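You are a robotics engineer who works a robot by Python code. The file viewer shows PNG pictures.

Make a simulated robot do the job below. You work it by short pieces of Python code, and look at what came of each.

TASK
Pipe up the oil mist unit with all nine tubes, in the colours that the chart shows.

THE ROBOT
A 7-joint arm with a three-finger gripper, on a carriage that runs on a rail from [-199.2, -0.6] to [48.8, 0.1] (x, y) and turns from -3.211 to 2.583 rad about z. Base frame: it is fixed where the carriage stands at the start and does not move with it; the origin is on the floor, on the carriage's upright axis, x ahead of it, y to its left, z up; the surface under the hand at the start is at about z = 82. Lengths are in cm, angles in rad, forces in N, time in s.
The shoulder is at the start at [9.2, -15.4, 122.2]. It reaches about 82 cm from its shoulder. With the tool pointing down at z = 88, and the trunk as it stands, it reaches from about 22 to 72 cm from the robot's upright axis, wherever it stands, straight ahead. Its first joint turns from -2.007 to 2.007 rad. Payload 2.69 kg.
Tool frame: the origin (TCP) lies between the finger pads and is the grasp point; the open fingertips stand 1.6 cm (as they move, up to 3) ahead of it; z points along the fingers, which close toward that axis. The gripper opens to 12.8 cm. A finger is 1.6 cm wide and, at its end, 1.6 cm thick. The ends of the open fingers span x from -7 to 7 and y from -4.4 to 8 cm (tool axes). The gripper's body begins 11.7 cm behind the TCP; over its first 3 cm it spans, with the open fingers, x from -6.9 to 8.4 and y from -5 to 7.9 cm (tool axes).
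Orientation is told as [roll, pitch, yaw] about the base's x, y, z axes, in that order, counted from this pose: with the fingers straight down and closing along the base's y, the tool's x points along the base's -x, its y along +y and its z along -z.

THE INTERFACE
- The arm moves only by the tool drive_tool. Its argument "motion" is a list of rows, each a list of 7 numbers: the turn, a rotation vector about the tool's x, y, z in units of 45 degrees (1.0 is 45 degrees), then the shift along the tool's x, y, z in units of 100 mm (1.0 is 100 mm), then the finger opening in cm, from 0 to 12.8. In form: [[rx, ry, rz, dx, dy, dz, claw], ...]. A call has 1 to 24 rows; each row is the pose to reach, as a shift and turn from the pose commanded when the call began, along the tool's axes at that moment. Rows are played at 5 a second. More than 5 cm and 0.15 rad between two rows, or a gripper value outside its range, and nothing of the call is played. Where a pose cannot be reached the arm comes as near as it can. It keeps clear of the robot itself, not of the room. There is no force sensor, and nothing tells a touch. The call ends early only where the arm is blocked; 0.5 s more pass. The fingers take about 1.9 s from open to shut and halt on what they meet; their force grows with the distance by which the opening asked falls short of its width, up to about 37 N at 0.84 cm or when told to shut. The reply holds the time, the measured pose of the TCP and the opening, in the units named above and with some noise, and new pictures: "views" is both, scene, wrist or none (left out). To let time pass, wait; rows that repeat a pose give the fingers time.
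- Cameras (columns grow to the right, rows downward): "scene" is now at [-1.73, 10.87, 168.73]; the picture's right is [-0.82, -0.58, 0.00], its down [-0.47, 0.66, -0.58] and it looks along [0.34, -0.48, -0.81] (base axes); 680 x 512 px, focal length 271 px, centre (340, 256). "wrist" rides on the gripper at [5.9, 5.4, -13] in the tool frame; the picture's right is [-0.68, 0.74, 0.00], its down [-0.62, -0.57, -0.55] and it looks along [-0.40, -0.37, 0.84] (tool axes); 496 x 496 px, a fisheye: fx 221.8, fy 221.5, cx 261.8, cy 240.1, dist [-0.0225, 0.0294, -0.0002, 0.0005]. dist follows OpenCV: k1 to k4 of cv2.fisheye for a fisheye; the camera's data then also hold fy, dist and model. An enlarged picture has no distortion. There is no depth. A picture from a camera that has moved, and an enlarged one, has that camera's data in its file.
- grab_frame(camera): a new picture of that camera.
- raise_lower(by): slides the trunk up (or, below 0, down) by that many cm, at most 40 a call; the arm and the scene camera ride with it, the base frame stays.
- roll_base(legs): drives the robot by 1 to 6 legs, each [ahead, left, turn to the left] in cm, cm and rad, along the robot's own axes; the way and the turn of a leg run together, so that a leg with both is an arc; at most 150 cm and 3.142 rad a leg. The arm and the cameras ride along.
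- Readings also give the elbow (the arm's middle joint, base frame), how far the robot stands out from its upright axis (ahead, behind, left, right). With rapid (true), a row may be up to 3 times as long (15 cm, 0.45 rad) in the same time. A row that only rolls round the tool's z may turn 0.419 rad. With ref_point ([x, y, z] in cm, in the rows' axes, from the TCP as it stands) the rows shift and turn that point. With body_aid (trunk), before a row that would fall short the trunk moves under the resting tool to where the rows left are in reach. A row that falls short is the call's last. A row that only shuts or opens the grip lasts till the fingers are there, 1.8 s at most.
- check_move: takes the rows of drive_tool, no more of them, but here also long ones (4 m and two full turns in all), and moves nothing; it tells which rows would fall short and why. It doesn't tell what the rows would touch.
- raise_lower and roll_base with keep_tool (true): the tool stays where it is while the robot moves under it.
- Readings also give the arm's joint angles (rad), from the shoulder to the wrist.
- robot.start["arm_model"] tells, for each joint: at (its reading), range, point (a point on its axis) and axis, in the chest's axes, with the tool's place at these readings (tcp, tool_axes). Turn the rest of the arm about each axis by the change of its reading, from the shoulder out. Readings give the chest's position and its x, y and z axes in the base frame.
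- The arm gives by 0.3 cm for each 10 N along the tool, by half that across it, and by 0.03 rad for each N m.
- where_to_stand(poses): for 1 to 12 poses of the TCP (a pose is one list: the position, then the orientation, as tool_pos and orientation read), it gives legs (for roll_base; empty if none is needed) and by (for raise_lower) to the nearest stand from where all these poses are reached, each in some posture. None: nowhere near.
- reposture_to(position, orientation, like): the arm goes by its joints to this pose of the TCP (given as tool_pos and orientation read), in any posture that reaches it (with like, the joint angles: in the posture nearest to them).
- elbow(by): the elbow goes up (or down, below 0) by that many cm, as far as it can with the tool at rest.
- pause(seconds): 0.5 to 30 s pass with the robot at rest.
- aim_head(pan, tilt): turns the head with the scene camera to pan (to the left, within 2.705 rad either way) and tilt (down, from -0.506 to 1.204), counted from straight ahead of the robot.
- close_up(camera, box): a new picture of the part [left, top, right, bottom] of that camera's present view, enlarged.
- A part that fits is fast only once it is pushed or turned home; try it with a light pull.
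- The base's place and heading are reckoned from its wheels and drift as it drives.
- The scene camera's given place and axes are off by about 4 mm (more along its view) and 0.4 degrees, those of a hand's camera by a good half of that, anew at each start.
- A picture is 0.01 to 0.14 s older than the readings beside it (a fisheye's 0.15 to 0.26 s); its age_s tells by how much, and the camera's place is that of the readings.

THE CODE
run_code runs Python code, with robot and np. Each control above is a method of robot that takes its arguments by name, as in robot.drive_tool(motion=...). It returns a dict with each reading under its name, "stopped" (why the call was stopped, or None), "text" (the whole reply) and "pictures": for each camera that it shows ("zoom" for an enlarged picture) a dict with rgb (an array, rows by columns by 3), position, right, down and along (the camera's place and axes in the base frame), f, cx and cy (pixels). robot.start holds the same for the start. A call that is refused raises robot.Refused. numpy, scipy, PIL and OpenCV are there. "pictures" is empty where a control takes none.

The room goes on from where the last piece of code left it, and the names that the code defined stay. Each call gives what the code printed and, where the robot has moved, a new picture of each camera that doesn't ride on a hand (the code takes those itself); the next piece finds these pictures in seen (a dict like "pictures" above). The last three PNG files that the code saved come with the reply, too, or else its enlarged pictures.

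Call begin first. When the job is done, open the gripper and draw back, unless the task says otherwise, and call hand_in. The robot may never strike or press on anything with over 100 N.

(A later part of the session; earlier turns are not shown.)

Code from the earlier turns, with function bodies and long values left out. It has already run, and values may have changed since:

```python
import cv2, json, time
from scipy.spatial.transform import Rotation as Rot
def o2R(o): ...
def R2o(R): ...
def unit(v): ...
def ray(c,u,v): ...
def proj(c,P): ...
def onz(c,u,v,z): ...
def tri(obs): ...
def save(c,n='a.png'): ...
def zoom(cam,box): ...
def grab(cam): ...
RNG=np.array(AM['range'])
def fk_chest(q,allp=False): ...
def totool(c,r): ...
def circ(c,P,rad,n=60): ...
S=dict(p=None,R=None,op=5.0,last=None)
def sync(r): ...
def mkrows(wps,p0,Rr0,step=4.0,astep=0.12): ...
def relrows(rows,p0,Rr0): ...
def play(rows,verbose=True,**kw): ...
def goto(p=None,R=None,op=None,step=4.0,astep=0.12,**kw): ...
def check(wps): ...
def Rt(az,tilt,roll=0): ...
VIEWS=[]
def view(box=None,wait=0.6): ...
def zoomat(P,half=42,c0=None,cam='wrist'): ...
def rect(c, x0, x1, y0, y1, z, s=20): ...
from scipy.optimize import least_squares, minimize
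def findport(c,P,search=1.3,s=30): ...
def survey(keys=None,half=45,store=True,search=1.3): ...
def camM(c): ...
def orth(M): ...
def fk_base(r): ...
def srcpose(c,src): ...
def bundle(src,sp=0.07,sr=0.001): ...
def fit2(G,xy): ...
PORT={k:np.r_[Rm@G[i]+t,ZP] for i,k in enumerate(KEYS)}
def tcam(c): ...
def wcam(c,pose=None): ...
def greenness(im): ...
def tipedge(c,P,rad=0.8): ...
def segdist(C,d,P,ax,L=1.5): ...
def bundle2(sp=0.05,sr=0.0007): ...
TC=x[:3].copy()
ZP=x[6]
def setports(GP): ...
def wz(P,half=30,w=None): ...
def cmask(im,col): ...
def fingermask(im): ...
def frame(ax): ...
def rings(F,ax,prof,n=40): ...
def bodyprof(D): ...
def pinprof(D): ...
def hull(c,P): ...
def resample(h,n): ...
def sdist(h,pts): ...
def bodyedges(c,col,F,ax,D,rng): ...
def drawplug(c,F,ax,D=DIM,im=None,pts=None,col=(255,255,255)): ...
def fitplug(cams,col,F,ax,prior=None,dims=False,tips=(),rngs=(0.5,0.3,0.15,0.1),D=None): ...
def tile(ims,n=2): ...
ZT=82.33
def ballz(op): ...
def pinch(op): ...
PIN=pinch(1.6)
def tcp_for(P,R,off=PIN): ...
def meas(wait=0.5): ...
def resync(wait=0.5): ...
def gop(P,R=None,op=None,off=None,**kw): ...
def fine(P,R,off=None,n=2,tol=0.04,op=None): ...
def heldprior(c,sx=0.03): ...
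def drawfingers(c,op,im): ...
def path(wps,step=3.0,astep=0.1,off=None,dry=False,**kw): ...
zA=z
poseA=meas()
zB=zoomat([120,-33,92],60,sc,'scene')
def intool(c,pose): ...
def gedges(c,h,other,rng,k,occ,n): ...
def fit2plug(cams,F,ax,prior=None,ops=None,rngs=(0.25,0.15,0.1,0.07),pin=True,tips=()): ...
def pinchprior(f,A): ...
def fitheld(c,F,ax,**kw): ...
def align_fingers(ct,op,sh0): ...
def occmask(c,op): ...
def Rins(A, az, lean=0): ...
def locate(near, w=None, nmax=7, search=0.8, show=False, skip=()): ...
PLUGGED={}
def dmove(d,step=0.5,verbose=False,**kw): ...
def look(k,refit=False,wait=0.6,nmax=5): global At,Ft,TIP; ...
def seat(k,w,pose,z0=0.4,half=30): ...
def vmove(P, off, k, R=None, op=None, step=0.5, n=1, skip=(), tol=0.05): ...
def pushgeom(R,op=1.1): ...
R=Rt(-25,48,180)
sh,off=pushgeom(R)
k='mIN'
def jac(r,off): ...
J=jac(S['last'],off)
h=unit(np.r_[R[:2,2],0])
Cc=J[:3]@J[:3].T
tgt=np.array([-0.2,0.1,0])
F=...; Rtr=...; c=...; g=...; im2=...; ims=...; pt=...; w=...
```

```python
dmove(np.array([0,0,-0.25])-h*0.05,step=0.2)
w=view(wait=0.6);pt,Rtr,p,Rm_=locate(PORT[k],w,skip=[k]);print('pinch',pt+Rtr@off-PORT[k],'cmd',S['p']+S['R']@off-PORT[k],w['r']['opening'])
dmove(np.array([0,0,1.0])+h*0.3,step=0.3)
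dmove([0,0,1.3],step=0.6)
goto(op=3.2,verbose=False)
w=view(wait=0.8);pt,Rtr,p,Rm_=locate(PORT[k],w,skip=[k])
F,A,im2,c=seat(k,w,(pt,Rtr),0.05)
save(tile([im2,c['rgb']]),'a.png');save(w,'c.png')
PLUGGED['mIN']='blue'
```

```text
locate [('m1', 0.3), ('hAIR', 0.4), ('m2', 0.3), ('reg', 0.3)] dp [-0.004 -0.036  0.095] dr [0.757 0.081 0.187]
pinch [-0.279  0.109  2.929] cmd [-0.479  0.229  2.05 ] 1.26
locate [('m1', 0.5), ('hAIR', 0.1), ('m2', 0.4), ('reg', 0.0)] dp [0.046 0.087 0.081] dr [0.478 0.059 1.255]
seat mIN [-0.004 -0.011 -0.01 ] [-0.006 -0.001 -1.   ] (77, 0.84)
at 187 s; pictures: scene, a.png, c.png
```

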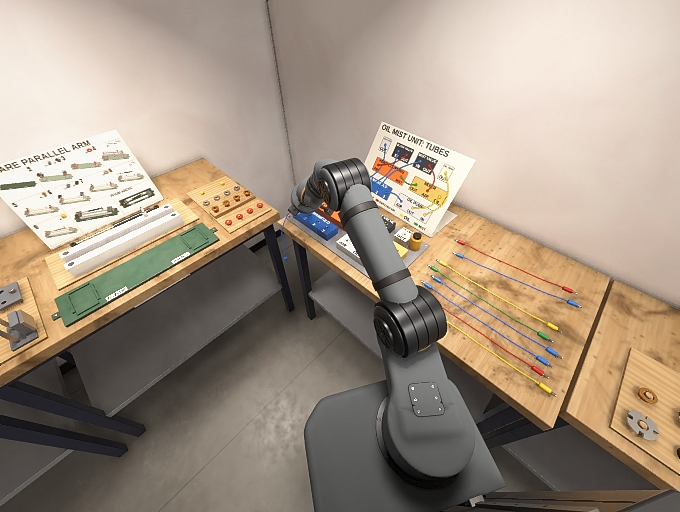

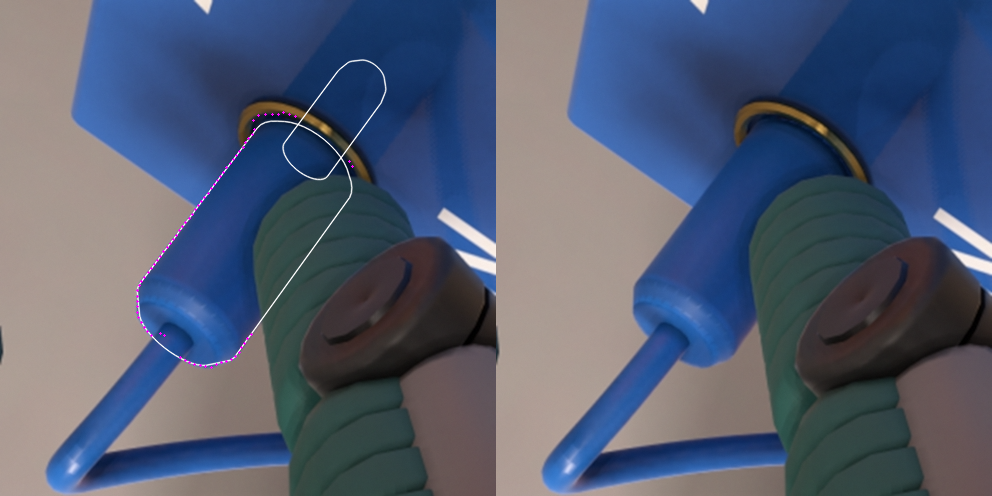

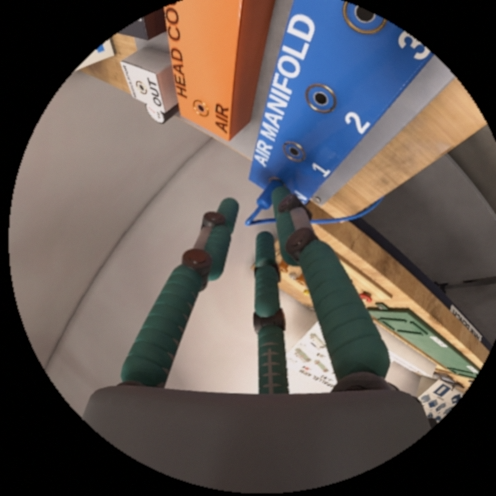

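```python
resync()
goto(S['p']-S['R'][:,2]*8,step=2)
R=Rt(-25,45,180)
r=path([([110,-22,96],R)],step=2)
w1=view(wait=2.0);save(w1,'c.png')
sc=grab('scene');z=zoomat([126,-30,78],50,sc,'scene');save(z,'b.png')
```

```text
at [120.96 -34.17  97.08] err [-0.     0.108  0.208] 0.001 open 3.24 q [ 0.304 -0.586  0.695  1.686  1.103 -0.171 -2.473]
at [108.08 -21.2   97.14] err [ 0.061 -0.124  0.086] 0.006 open 3.24 q [ 0.476 -1.152  0.394  2.243  1.236 -0.497 -2.094]
at 193 s; pictures: scene, c.png, b.png
```

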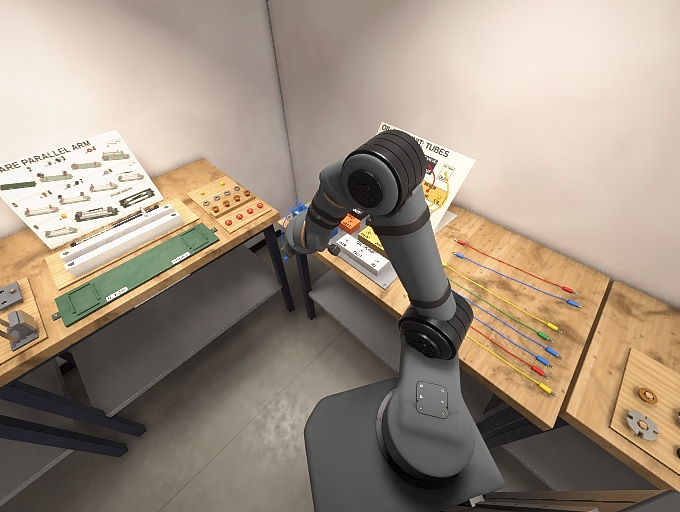

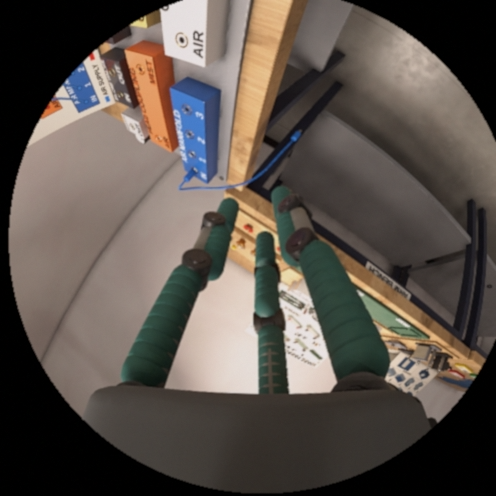

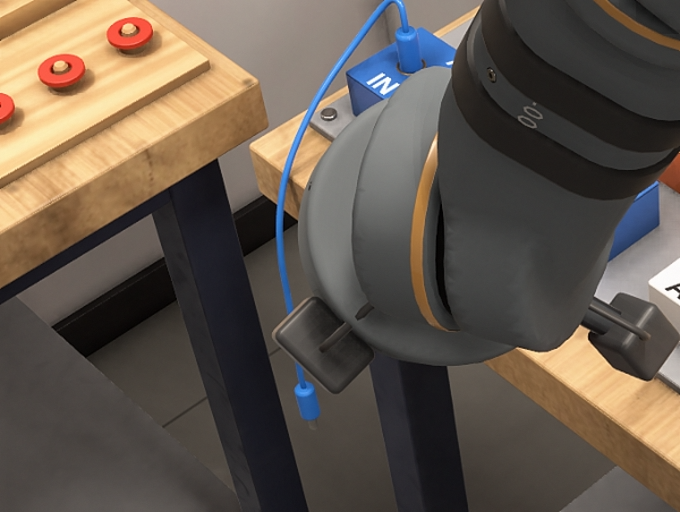

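```python
print('plug',tri([(z,307,400),(wcam(w1),297,137)]))
s0=robot.start['pictures']['scene']
print('other bench corner',tri([(z,258,80),(s0,170,170)]), tri([(z,258,80),(zA,238,129)]))
print('own corner',onz(z,252,146,ZT), 'leg',tri([(z,438,512),(zB,366,512)]))
r=path([([113,-17,92],Rt(-45,45,180))],step=2)
w2=view(wait=1.0);save(w2,'c.png')
sc=grab('scene');z2=zoomat([126,-30,78],50,sc,'scene');save(z2,'b.png')
```

```text
plug (array([126.02 , -25.717,  68.352]), [0.037315182586970606, 0.037315182586986344])
other bench corner (array([140.456, -35.269,  79.812]), [0.16204640449430005, 0.16204640449429997]) (array([133.796, -31.574,  86.02 ]), [0.0016845754546573285, 0.0016845754546648297])
own corner [133.196 -29.89   82.33 ] leg (array([ 43.04 ,  21.963, 178.517]), [0.22666675720432197, 0.22666675720433704])
at [111.36 -15.63  93.01] err [-0.094 -0.176 -0.044] 0.006 open 3.24 q [ 0.066 -0.941  0.595  2.066  1.859 -0.801 -2.066]
at 195 s; pictures: scene, c.png, b.png
```

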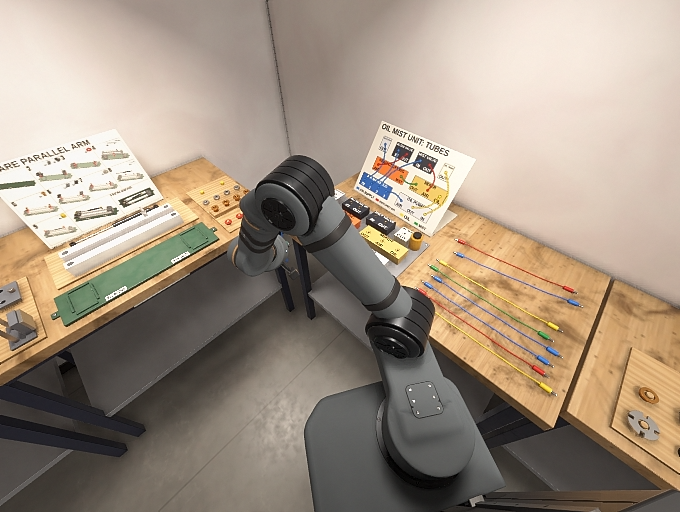

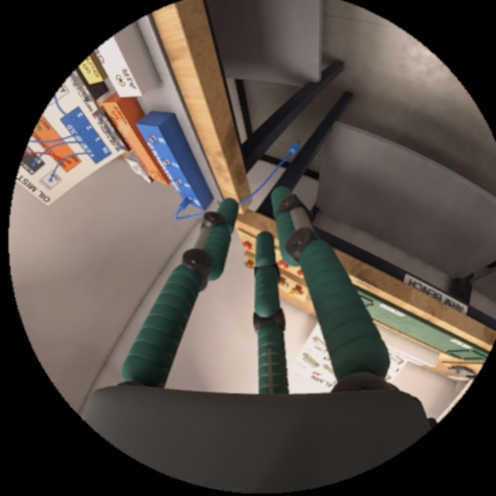

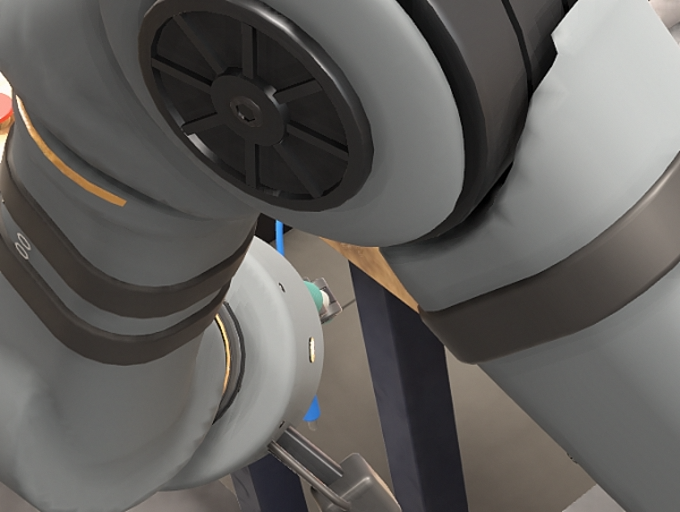

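```python
za=intool(zA,poseA);d=ray(za,255,285)
for t in np.arange(30,70,0.25):
    P=za['position']+d*t
    if abs(np.hypot(P[0],P[1])-9.5)<0.06: print('box2',P)
Pp=np.array([126.0,-25.7,68.4]);R=Rt(-45,51,180)
wps=[(Pp-R[:,2]*12+[0,0,4],R),(Pp-R[:,2]*8,R)]
print(path(wps,dry=True))
S['op']=4.5
r=path(wps,step=2)
w=view(wait=2.0);cA=wz(Pp,30,w);w=view(wait=0.6);cA2=wz(Pp,30,w);save(w,'c.png')
r=path([(Pp-R[:,2]*6+R[:,0]*-5+R[:,1]*-2,R)],step=2)
w=view(wait=1.0);cB=wz(Pp,30,w);w=view(wait=0.6);cB2=wz(Pp,30,w)
save(tile([cA['rgb'],cA2['rgb'],cB['rgb'],cB2['rgb']]),'a.png')
```

```text
every row is in reach
at [120.02 -19.54  74.19] err [ 0.031  0.149 -0.065] 0.001 open 4.5 q [ 0.105 -0.866  1.377  1.442  1.499 -0.873 -1.74 ]
at [125.34 -17.94  74.51] err [-0.173  0.202 -0.04 ] 0.005 open 4.5 q [-0.11  -0.604  1.44   1.213  1.621 -0.805 -2.002]
at 203 s; pictures: scene, c.png, a.png
```

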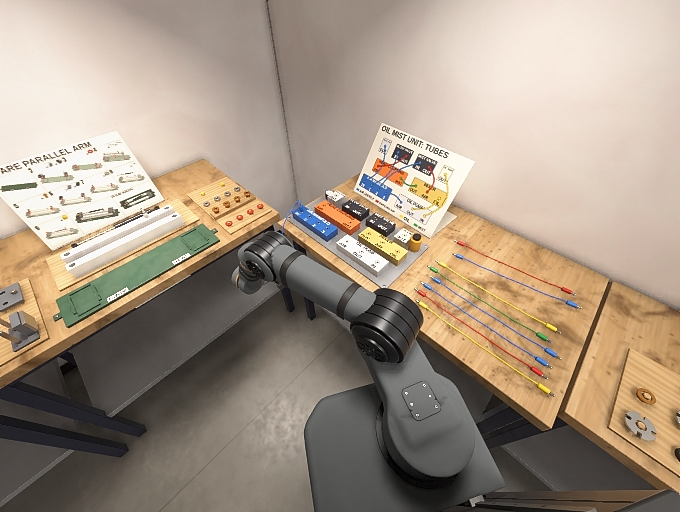

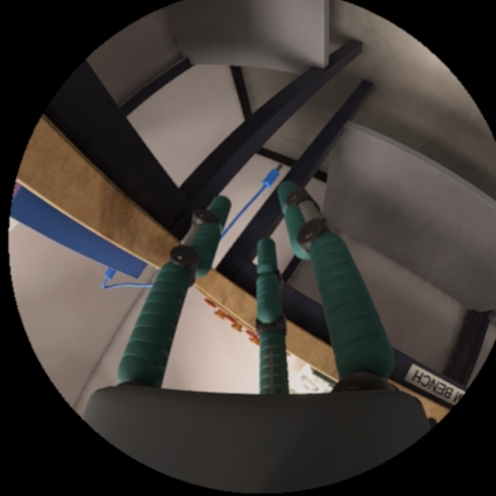

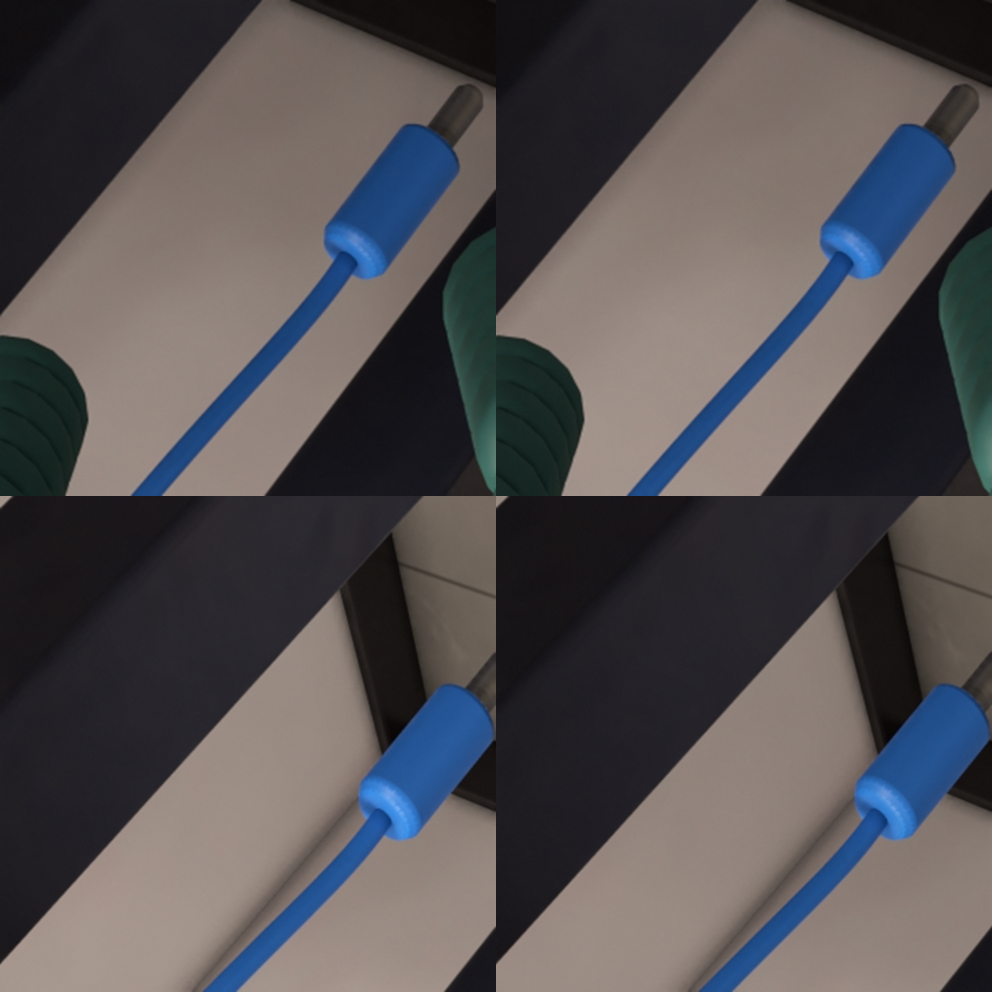

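```python
def blob(c,col,P,near=None):
    k=c['f']/np.dot(P-c['position'],c['along']);m=(cmask(cv2.GaussianBlur(c['rgb'],(0,0),1),col)>0.5).astype(np.uint8)
    n=int(0.7*k)|1;m=cv2.morphologyEx(m,cv2.MORPH_OPEN,cv2.getStructuringElement(cv2.MORPH_ELLIPSE,(n,n)))
    N,lab,st,cen=cv2.connectedComponentsWithStats(m);u=proj(c,P) if near is None else np.array(near)
    cand=[i for i in range(1,N) if 0.8<st[i,4]/k**2<7]
    return cen[min(cand,key=lambda i:np.linalg.norm(cen[i]-u))]
def plug2(cams,col,P,A0,prior=None):
    C,e=tri([(c,*blob(c,col,P)) for c in cams]);A0=unit(A0)
    F,A,_,E,q=fitplug(cams,col,C+A0*1.3,A0,rngs=(0.6,0.3,0.15),prior=prior)
    F,A,E,q=fit2plug(cams,F,A,rngs=(0.12,0.07),prior=prior)
    print('plug F',F,'A',A,q,np.round(e,2))
    return F,A,[drawplug(c,F,A,pts=e) for c,e in zip(cams,E)]
F,A,ims=plug2([cA2,cB2],'blue',Pp,[0,0,-1])
save(tile(ims),'a.png')
```

```text
plug F [129.469 -26.385  63.212] A [-0.014  0.    -1.   ] (270, 0.99) [0.02 0.02]
at 203 s; pictures: a.png
```

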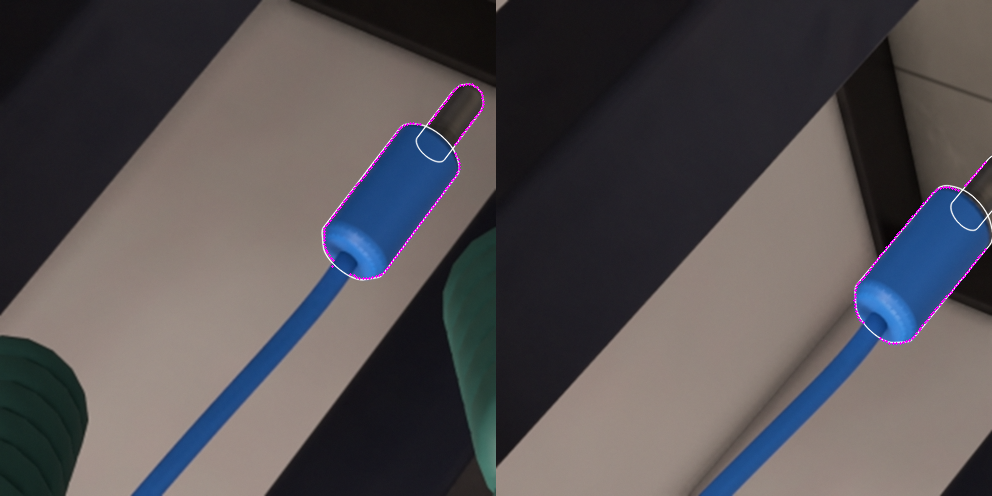

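```python
def Rgrip(A,az,phi):
    # tool rotation for a pinch at angle phi to the plug axis A, the tool coming in toward azimuth az
    A=unit(A);h=np.array([np.cos(np.radians(az)),np.sin(np.radians(az)),0]);n=unit(h-A*(h@A));ph=np.radians(phi)
    z=A*np.cos(ph)+n*np.sin(ph);y=A*np.sin(ph)-n*np.cos(ph);return np.c_[np.cross(y,z),y,z],n
r=robot.raise_lower(by=-4,keep_tool=True);print(r['chest position'],r['stopped']);resync()
R,n=Rgrip(A,-42,51)
Pg=F-A*1.95+n*0.05
print(path([(Pg-n*3.5,R),(Pg,R)],dry=True))
S['op']=3.0
path([(Pg-n*3.5+[0,0,2],R),(Pg-n*3.0,R)],step=1.5)
w=view(wait=1.0);cC=wz(F-A*1.0,30,w)
F0=F.copy()
F,A,E,q=fit2plug([cC],F,A,ops=[3.0],prior=lambda f,a:np.r_[(f-F0)/0.03,(a-A)/0.005],rngs=(0.3,0.2,0.1,0.07));print(F,F-F0,A,q)
save(drawplug(cC,F,A,pts=E[0]),'a.png');save(w,'c.png')
```

```text
[48.33, 0.07, 107.06] None
every row is in reach
at [125.41 -22.75  66.12] err [-0.209  0.133  0.082] 0.006 open 2.93 q [-0.051 -0.557  1.588  1.073  1.443 -0.726 -2.   ]
[129.333 -26.535  63.015] [-0.136 -0.15  -0.197] [-0.013  0.002 -1.   ] (109, 1.0)
at 208 s; pictures: scene, a.png, c.png
```

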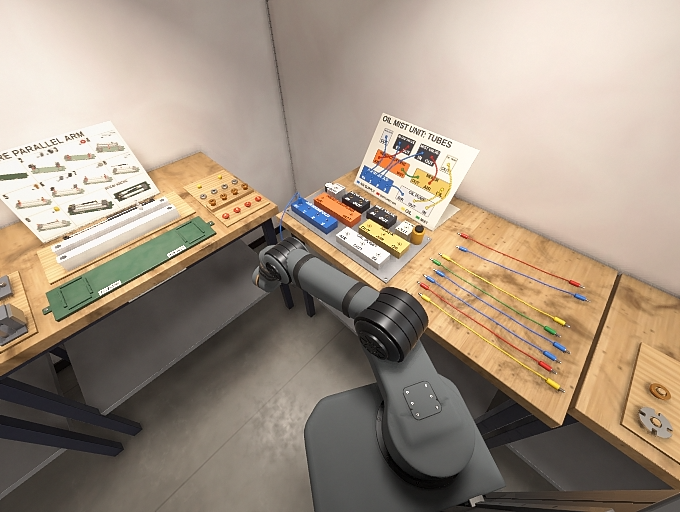

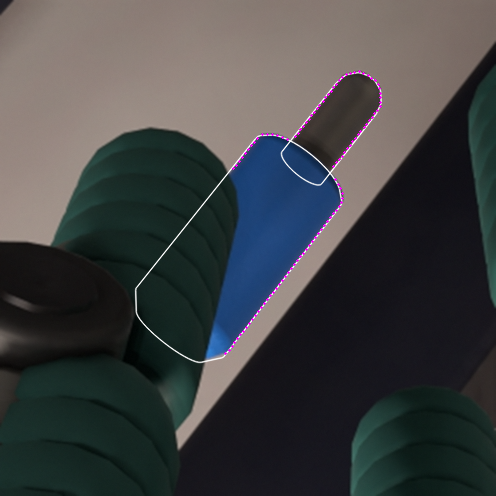

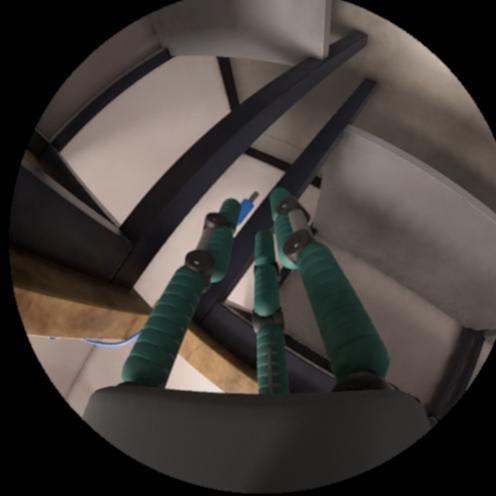

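```python
def inhand(F,A,pose):
    p,R=pose;f=R.T@(F-p);a=R.T@A;s=np.dot(f-PIN,a);o=f-a*s-PIN;nn=np.array([0,-a[2],a[1]])
    print('  s %.2f  lateral %.2f  outward %.2f  phi %.1f  skew %.3f'%(s,o[0],o@nn,np.degrees(np.arctan2(a[1],a[2])),a[0]));return f,a
resync()
Pg=F-A*1.95+n*0.05
gop(Pg-n*0.3,R,step=0.8)
w=view(wait=1.0);cC=wz(F-A*0.8,30,w);F0=F.copy();A0=A.copy()
F,A,E,q=fit2plug([cC],F,A,ops=[3.0],prior=lambda f,a:np.r_[(f-F0)/0.1,(a-A0)/0.003],rngs=(0.3,0.2,0.1,0.07));print(F,F-F0,A,q)
inhand(F,A,cC['pose']);im1=drawplug(cC,F,A,pts=E[0])
S['p'],S['R']=cC['pose'];Pg=F-A*1.95+n*0.05
gop(Pg,R,op=2.2,step=0.5)
w=view(wait=1.0);cC=wz(F-A*0.8,30,w);F0=F.copy()
F,A,E,q=fit2plug([cC],F,A,ops=[2.2],prior=lambda f,a:np.r_[(f-F0)/0.05,(a-A0)/0.003],rngs=(0.3,0.2,0.1,0.07));print(F,F-F0,A,q)
inhand(F,A,cC['pose'])
save(tile([im1,drawplug(cC,F,A,pts=E[0])]),'a.png')
```

```text
at [127.55 -24.76  65.85] err [0.062 0.084 0.038] 0.002 open 2.93 q [-0.126 -0.401  1.642  0.934  1.45  -0.646 -2.149]
[129.621 -26.745  62.928] [ 0.288 -0.209 -0.087] [-0.014  0.001 -1.   ] (139, 0.99)
  s 2.12  lateral -0.07  outward 0.48  phi 51.2  skew -0.002
at [128.   -25.08  65.52] err [-0.001  0.172 -0.202] 0.002 open 2.25 q [-0.152 -0.363  1.662  0.894  1.464 -0.632 -2.185]
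[129.642 -26.642  62.841] [ 0.021  0.103 -0.087] [-0.014  0.001 -1.   ] (97, 0.99)
  s 1.92  lateral 0.04  outward 0.06  phi 51.1  skew -0.001
at 212 s; pictures: scene, a.png
```

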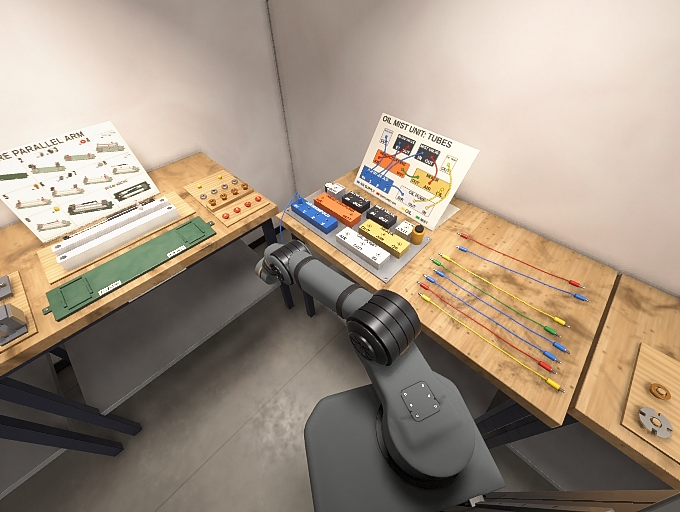

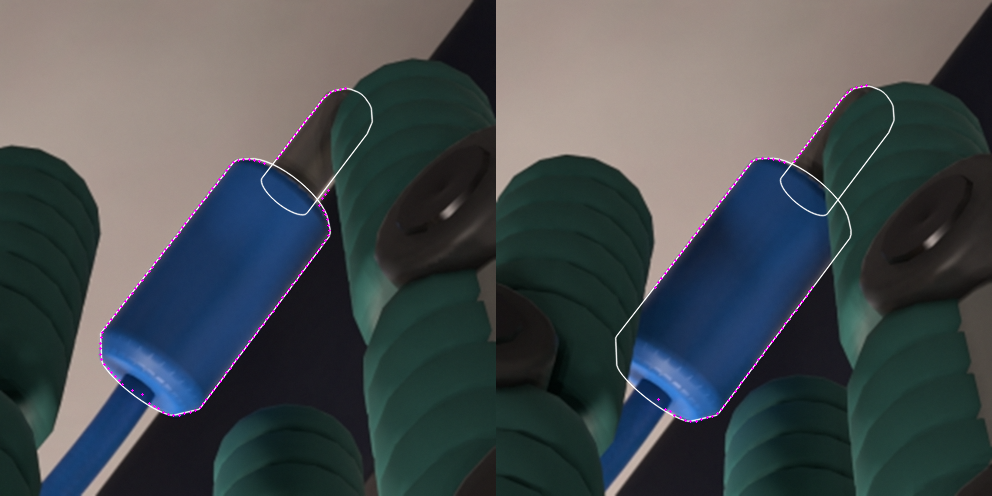

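```python
Ft,At=inhand(F,A,cC['pose'])
dmove([0,0,0.15]);Ft=Ft+At*0.15
goto(op=1.6,verbose=False);goto(op=0.9,verbose=False)
def refit(F0,A0,skew=0.01,wait=0.6,rngs=(0.25,0.15,0.1,0.07),w=None):
    w=view(wait=wait) if w is None else w;p,Rm_=fk_base(w['r']);c=wz(p+Rm_@(F0-A0*0.6),28,w);ct=tcam(c);op=w['r']['opening']
    pr=lambda f,A:[(f-A*np.dot(f-PIN,A))[0]/0.004,(A[0]-A0[0])/skew]
    F,A,E,q=fit2plug([ct],F0,A0,prior=pr,ops=[op],rngs=rngs)
    inhand(F,A,(np.zeros(3),np.eye(3)));print('  open',op,'tip',F+A*1.42,q)
    return F,A,drawplug(ct,F,A,pts=E[0])
Ft,At,im=refit(Ft,At,0.005);save(im,'a.png')
```

```text
s 1.92  lateral 0.04  outward 0.06  phi 51.1  skew -0.001
  s 2.10  lateral 0.00  outward 0.24  phi 53.0  skew 0.005
  open 1.55 tip [0.018 1.867 4.608] (76, 0.95)
at 220 s; pictures: scene, a.png
```

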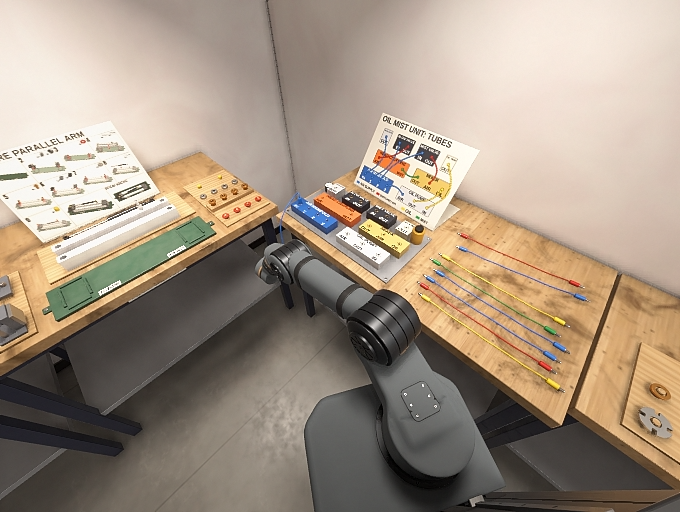

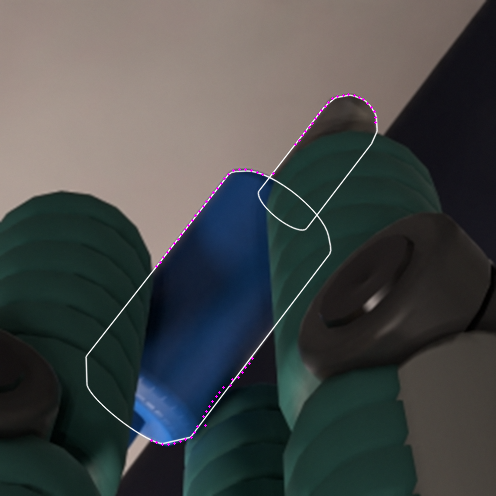

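```python
TIP=Ft+At*1.42
R1=Rins(At,-40);R=Rins(At,-35)
wps=[([126.5,-23.5,72],R1),([125.5,-24,94],R1),([126,-33,108],R),([124,-48,107],R),(PORT['reg']+[-0.5,0.4,8],R)]
print(path(wps,dry=True))
r=path(wps[:3],step=1.5)
w=view(wait=0.6);save(w,'b.png')
r=path(wps[3:],step=1.5)
w=view(wait=1.0);save(w,'c.png')
Ft,At,im=refit(Ft,At,0.002,w=w);save(im,'a.png')
```

```text
would fall short: row 8, 9, 10, 11, 12, 13, 14 (row 8: joint 7 at its end (1 is at the shoulder); short by 3.6 cm and 0.017 rad; another posture of the arm reaches the last pose; with body_aid the robot looks for a place from which the rows are in reach)
!!! STOP None [-0.195  3.617 -5.521] 0.035955777765452376
t: 230.0
tool_pos: [123.91, -28.06, 103.22]
orientation: [-0.925, -0.006, 0.924]
opening: 1.58
joint angles: [-0.016, -0.436, 0.538, 1.609, 2.014, -0.522, -2.995]
elbow: [84.69, -12.81, 129.98]
out of reach, approached as far as the arm can: row 5 (row 5: joint 7 at its end (1 is at the shoulder); short by 0.9 cm and 0.0 rad)
joints allow a turn about the tool's z of: [6.283, 0.0]
trunk travel left (down, up): [-68.6, 30.4]
robot x, y, heading: [48.3, 0.01, -0.551]
stands out: [82.8, 235.0, 23.6, 151.1]
chest position: [48.32, 0.05, 107.1]
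chest axes: [[0.853, -0.5219, 0.0], [0.5219, 0.853, 0.0001], [-0.0001, -0.0001, 1.0]]
head pan, tilt: [-0.251, 0.85]
Traceback (most recent call last):
  File "code52", line 6, in <module>
    r=path(wps[:3],step=1.5)
  File "code26", line 9, in path
    return play(rows,**kw)
  File "code10", line 27, in play
    print('!!! STOP',r['stopped'],e,ea);print(r['text']);sync(r);raise RuntimeError('move stopped')
                                                                 ^^^^^^^^^^^^^^^^^^^^^^^^^^^^^^^^^^
RuntimeError: move stopped
at 230 s; pictures: scene
```

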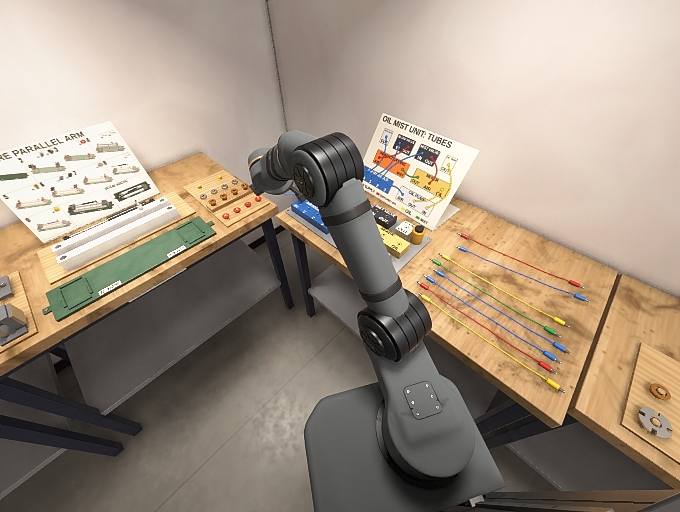

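```python
_path=path
def path(wps,dry=False,force=False,**kw):
    t=_path(wps,dry=True,**kw)
    if dry: return t
    if 'every row is in reach' not in t and not force: raise RuntimeError(t)
    return _path(wps,**kw)
def ik(p,R,q0,r=None,q1=None):
    r=S['last'] if r is None else r;C=orth(np.array(r['chest axes']).T);pc=C.T@(p-np.array(r['chest position']));Rc=C.T@R;q0=np.array(q0,float)
    def res(q):
        a,b=fk_chest(q);return np.r_[a-pc,30*Rot.from_matrix(b@Rc.T).as_rotvec(),(q-q0)*0.02,0 if q1 is None else (q[0]-q1)*1.0]
    o=least_squares(res,np.clip(q0,RNG[:,0]+1e-3,RNG[:,1]-1e-3),bounds=(RNG[:,0],RNG[:,1]));return o.x,np.linalg.norm(o.fun[:6])
resync();Pn=S['p']+S['R']@PIN;print(Pn)
path([(Pn+[-1,0,-1],Rins(At,-20))],step=1.5,astep=0.06)
print(S['last']['joint angles'])
```

```text
[125.728 -29.663 102.613]
at [122.63 -28.55 102.28] err [ 0.075  0.326 -0.074] 0.004 open 1.55 q [ 0.225 -0.581  0.501  1.726  1.546 -0.141 -2.95 ]
[0.225, -0.581, 0.501, 1.726, 1.546, -0.141, -2.95]
at 235 s; pictures: scene
```

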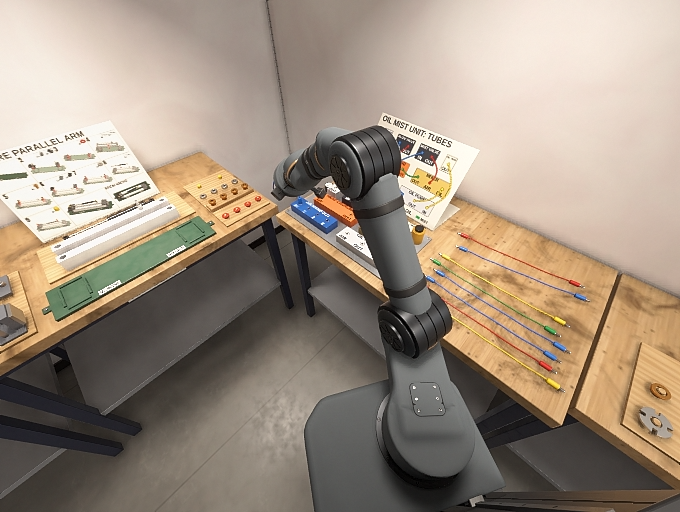

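```python
def repost(p,R,like):
    r=robot.reposture_to(position=list(map(float,p)),orientation=list(map(float,R2o(R))),like=list(map(float,like)));S['last']=r;S['p'],S['R']=np.array(p,float),R
    print('reposture',r['stopped'],np.array(r['tool_pos'])-p,np.array(r['joint angles']),r['opening']);return r
def sweep(q0,q1,r=None,n=21):
    r=S['last'] if r is None else r;C=orth(np.array(r['chest axes']).T);out=[]
    for t in np.linspace(0,1,n):
        p,R=fk_chest(np.array(q0)*(1-t)+np.array(q1)*t);out.append(np.array(r['chest position'])+C@(p+R@PIN))
    return np.array(out)
resync();q=np.array(S['last']['joint angles']);ql=q.copy();ql[4]-=np.pi;ql[5]*=-1;ql[6]+=np.pi
q2,e=ik(S['p'],S['R'],ql);print(q2,e);sw=sweep(q,q2);print(sw.min(0),sw.max(0))
r=repost(S['p'],S['R'],q2)
resync()
wps=[([126,-35,107],Rins(At,-30)),([124,-48,106],R),(PORT['reg']+[-0.5,0.4,8],R)]
print(path(wps,dry=True))
w=view();save(w,'c.png');Ft,At,im=refit(Ft,At,0.002,w=w);save(im,'a.png')
```

```text
[ 0.211 -0.564  0.496  1.73  -1.656  0.133  0.112] 1.0557380497879968e-06
[124.372 -29.414 100.272] [125.961 -26.014 102.297]
reposture None [0.061 0.129 0.11 ] [ 0.274 -0.649  0.513  1.7   -1.562  0.159  0.014] 1.52
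every row is in reach
  s 2.16  lateral 0.00  outward 0.22  phi 48.9  skew 0.007
  open 1.56 tip [0.028 1.755 4.812] (78, 0.82)
at 245 s; pictures: scene, c.png, a.png
```

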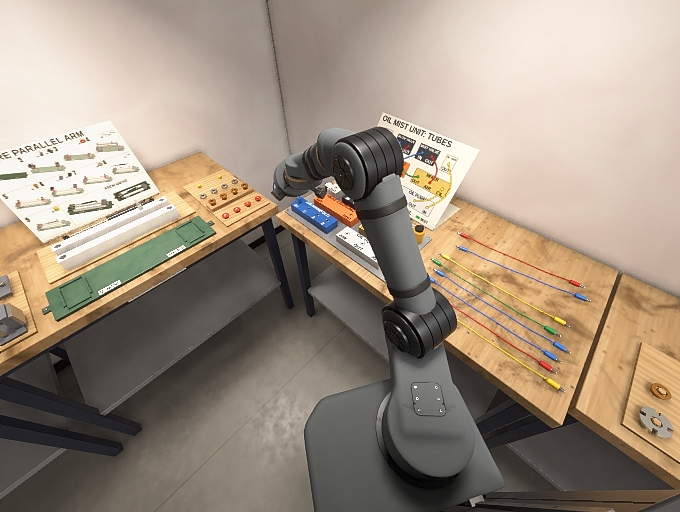

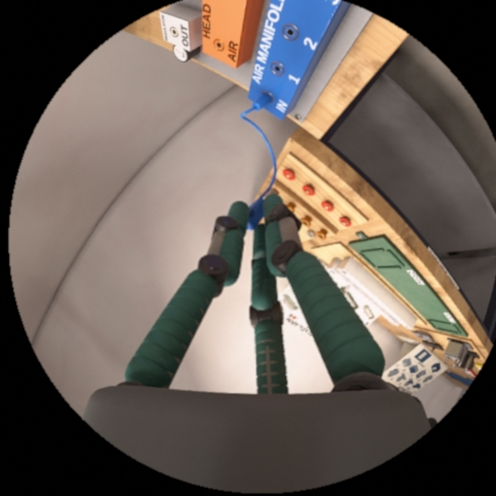

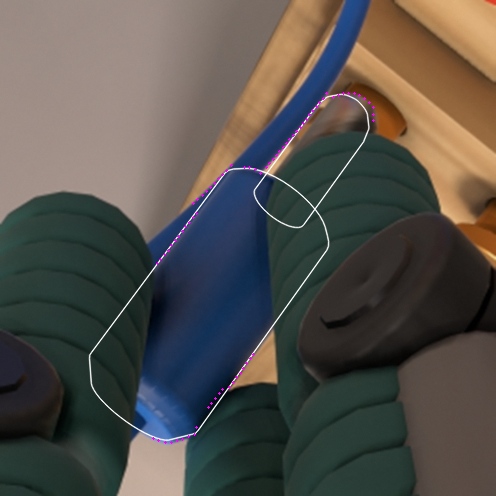

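```python
At=unit([0.005,np.sin(np.radians(53)),np.cos(np.radians(53))]);Ft=np.array([0.018,1.867,4.608])-At*1.42
r=path(wps,step=1.5)
w=view(wait=1.0);save(w,'c.png')
Ft,At,im=refit(Ft,At,0.002,w=w,rngs=(0.15,0.1,0.07));save(im,'a.png')
pt,Rtr,p,Rm_=locate(PORT['reg'],w)
sc=grab('scene');save(zoomat([122,-45,88],60,sc,'scene'),'b.png')
```

```text
at [123.18 -53.21  94.89] err [ 0.013 -0.113 -0.23 ] 0.004 open 1.55 q [ 0.353 -0.358  1.012  1.023 -0.323  0.22  -1.319]
  s 2.11  lateral -0.00  outward 0.22  phi 51.8  skew 0.004
  open 1.55 tip [0.014 1.84  4.645] (72, 0.92)
locate [('reg', 1.3), ('bIN', 1.1), ('hAIR', 0.7), ('m1', 1.2)] dp [ 0.2   -0.078  0.116] dr [2.947 7.707 0.911]
at 256 s; pictures: scene, c.png, a.png, b.png
```

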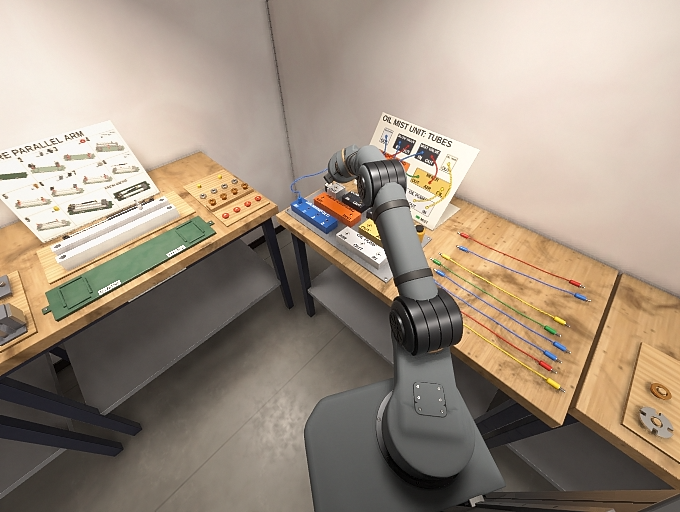

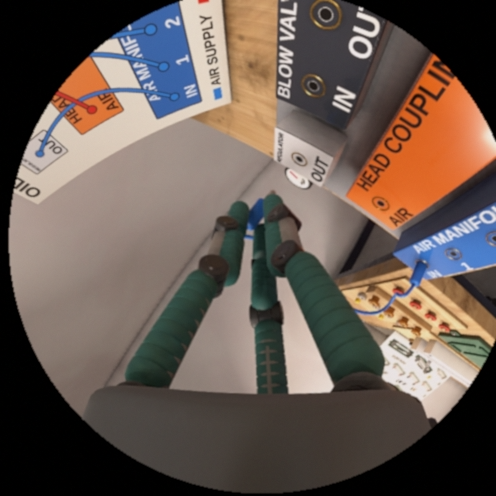

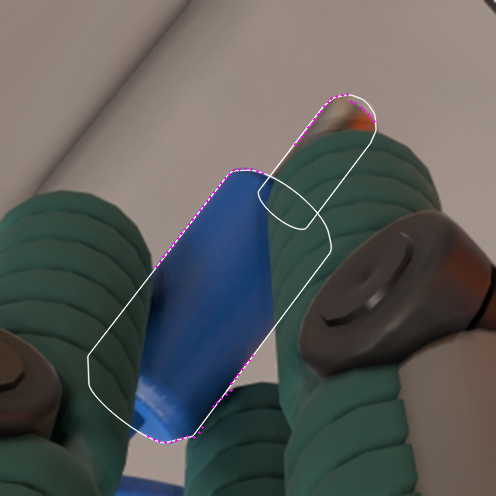

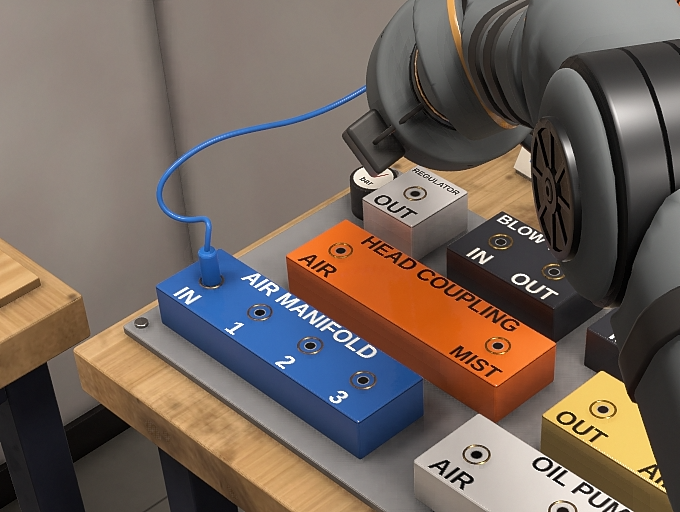

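```python
def locate(near,w=None,nmax=6,search=0.8,skip=(),quiet=False):
    w=view() if w is None else w;wc=wcam(w);p,R=wc['pose'];obs=[]
    ks=sorted(PORT,key=lambda k:np.linalg.norm(PORT[k]-near))
    for k in ks:
        if k in skip or k in PLUGGED: continue
        uv=proj(wc,PORT[k])
        if np.hypot(*(uv-[258,245]))>236 or uv[1]>380 or uv[1]<10: continue
        c=wz(PORT[k],22,w);f=findport(c,PORT[k],search)
        if f is not None and f[2]<0.1: obs.append((k,ray(tcam(c),*f[1]),f[2]))
        if len(obs)>=nmax: break
    T0=np.array([0,0,3.])
    def res(x):
        Rr=Rot.from_rotvec(x[3:]).as_matrix()@R;C=p+x[:3]+Rr@TC
        return np.r_[np.concatenate([(unit(PORT[k]-C)-Rr@d)/0.0005 for k,d,q in obs]) if obs else [],x[:3]/0.3,x[3:]/0.005]
    o=least_squares(res,np.zeros(6),loss='soft_l1');x=o.x
    e=np.linalg.norm(o.fun[:-6].reshape(-1,3),axis=1);S['nobs']=len(obs)
    if not quiet or len(obs)<2 or e.max()>3: print('locate',[(k,round(float(ei),1)) for (k,_,_),ei in zip(obs,e)],'dp',x[:3],'dr',x[3:]*1000)
    return p+x[:3],Rot.from_rotvec(x[3:]).as_matrix()@R,p,R
def where(k,wait=0.6,skip=(),quiet=True):
    w=view(wait=wait);pt,Rtr,p,Rm_=locate(PORT[k],w,skip=skip,quiet=quiet);return w,(pt,Rtr)
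def tippic(k,w,pose):
    p,Rm_=fk_base(w['r']);c=wz(p+Rm_@(Ft+At*0.3),30,w);im=drawplug(tcam(c),Ft,At);cw=wcam(c,pose);t=np.linspace(0,2*np.pi,40)
    for rr in (0.33,0.85): cv2.polylines(im,[np.int32(proj(cw,PORT[k]+rr*np.c_[np.cos(t),np.sin(t),0*t])*16)],False,(0,255,255),1,cv2.LINE_AA,4)
    return im,c['rgb']
def hover(k,az,lean=0):
    TIP=Ft+At*1.42;R=Rins(At,az,lean)
    for z,tol in [(2.0,9),(0.55,9),(0.5,0.04),(0.5,0.05)]:
        w,pose=where(k,quiet=(z!=2.0));e=pose[0]+pose[1]@TIP-PORT[k]
        if tol<1 and np.hypot(*e[:2])<tol: break
        if tol>1:
            S['p'],S['R']=pose;gop(PORT[k]+[0,0,z],R,off=TIP,step=0.8,verbose=False)
        else: dmove([-e[0]*0.8,-e[1]*0.8,0])
    w,pose=where(k,quiet=False);e=pose[0]+pose[1]@TIP-PORT[k];print('tip rel port',e,'axis',pose[1]@At,'q',np.array(w['r']['joint angles']))
    return e,tippic(k,w,pose)
e,ims=hover('reg',-35);save(tile(ims),'a.png')
```

```text
locate [('reg', 0.4), ('bIN', 0.3), ('hAIR', 0.5), ('m1', 0.3)] dp [ 0.146 -0.115  0.135] dr [-0.87   1.399 -0.146]
locate [('reg', 1.1), ('bIN', 2.9), ('hAIR', 4.6), ('bOUT', 0.9), ('m1', 0.8)] dp [ 0.119 -0.118  0.052] dr [ 6.246 -0.125  3.953]
locate [('reg', 0.3), ('bIN', 0.7), ('hAIR', 0.8), ('bOUT', 0.8), ('m1', 0.2), ('m2', 1.4)] dp [ 0.129 -0.089  0.106] dr [ 0.067 -0.388  1.04 ]
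tip rel port [-0.018  0.031  0.42 ] axis [-0.006  0.003 -1.   ] q [ 0.339 -0.34   1.101  0.974 -0.318  0.204 -1.319]
at 271 s; pictures: scene, a.png
```

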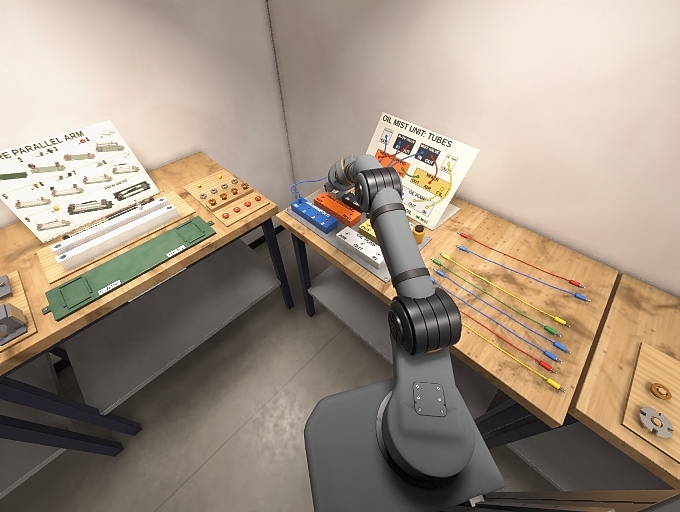

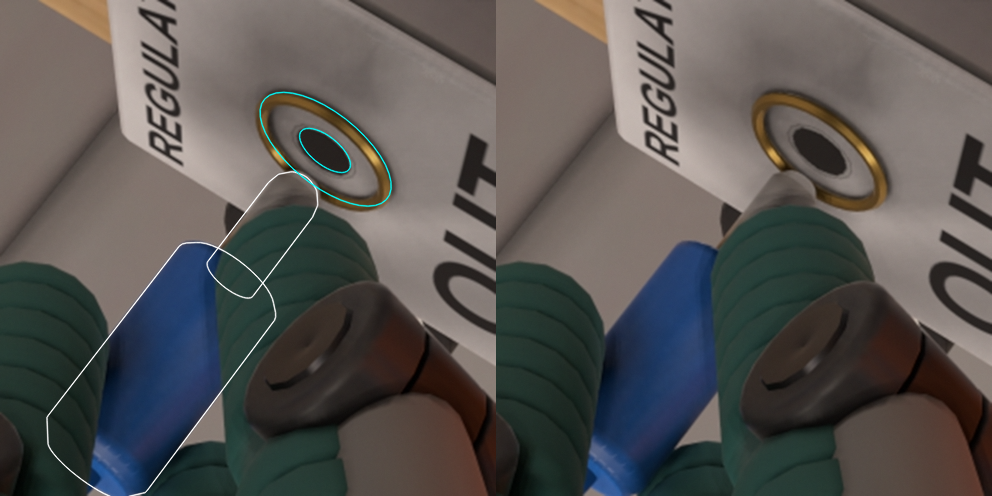

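```python
def enter(k,e,depth=0.7,maxdefl=0.45):
    TIP=Ft+At*1.42;h=unit(np.r_[S['R'][:2,2],0]);ims=[]
    dmove([-e[0]*0.7,-e[1]*0.7,-e[2]-0.05],step=0.25);zc=-0.05
    w,pose=where(k,0.9,skip=[k]);e=pose[0]+pose[1]@TIP-PORT[k];print('tip',e);zc=e[2]
    for i in range(7):
        dz=0.3 if i==0 else 0.22
        lat=-np.r_[e[:2],0]*0.6-(h*0.2*dz if i>0 else 0)
        dmove(lat+[0,0,-dz],step=0.15);zc-=dz
        w,pose=where(k,0.9,skip=[k]);e=pose[0]+pose[1]@TIP-PORT[k];print('tip',e,'defl %.2f'%(e[2]-zc),w['r']['opening'])
        if i==0: ims+=tippic(k,w,pose)
        if e[2]<-depth+0.05 or e[2]-zc>maxdefl: break
    ims+=tippic(k,w,pose);S['defl']=e[2]-zc
    return e,ims
e,ims=enter('reg',e);save(tile(ims),'a.png')
```

```text
locate [('bIN', 15.1), ('hAIR', 10.9), ('bOUT', 1.5), ('m1', 1.4)] dp [ 0.216 -0.2   -0.026] dr [ 7.3   -4.519 15.162]
tip [ 0.174 -0.024 -0.095]
tip [-0.099  0.    -0.283] defl 0.11 1.53
locate [('bIN', 0.5), ('hAIR', 1.4), ('bOUT', 0.2), ('m1', 7.8), ('m2', 1.2)] dp [ 0.008 -0.236 -0.005] dr [-3.065  6.296 -2.033]
tip [-0.157  0.036 -0.434] defl 0.18 1.53
locate [('bIN', 0.9), ('hAIR', 4.3), ('bOUT', 0.2), ('m2', 0.8)] dp [ 0.105 -0.125  0.16 ] dr [-5.656 -7.819 -4.217]
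tip [-0.109 -0.019 -0.58 ] defl 0.25 1.52
tip [-0.054 -0.019 -0.734] defl 0.32 1.52
at 292 s; pictures: scene, a.png
```

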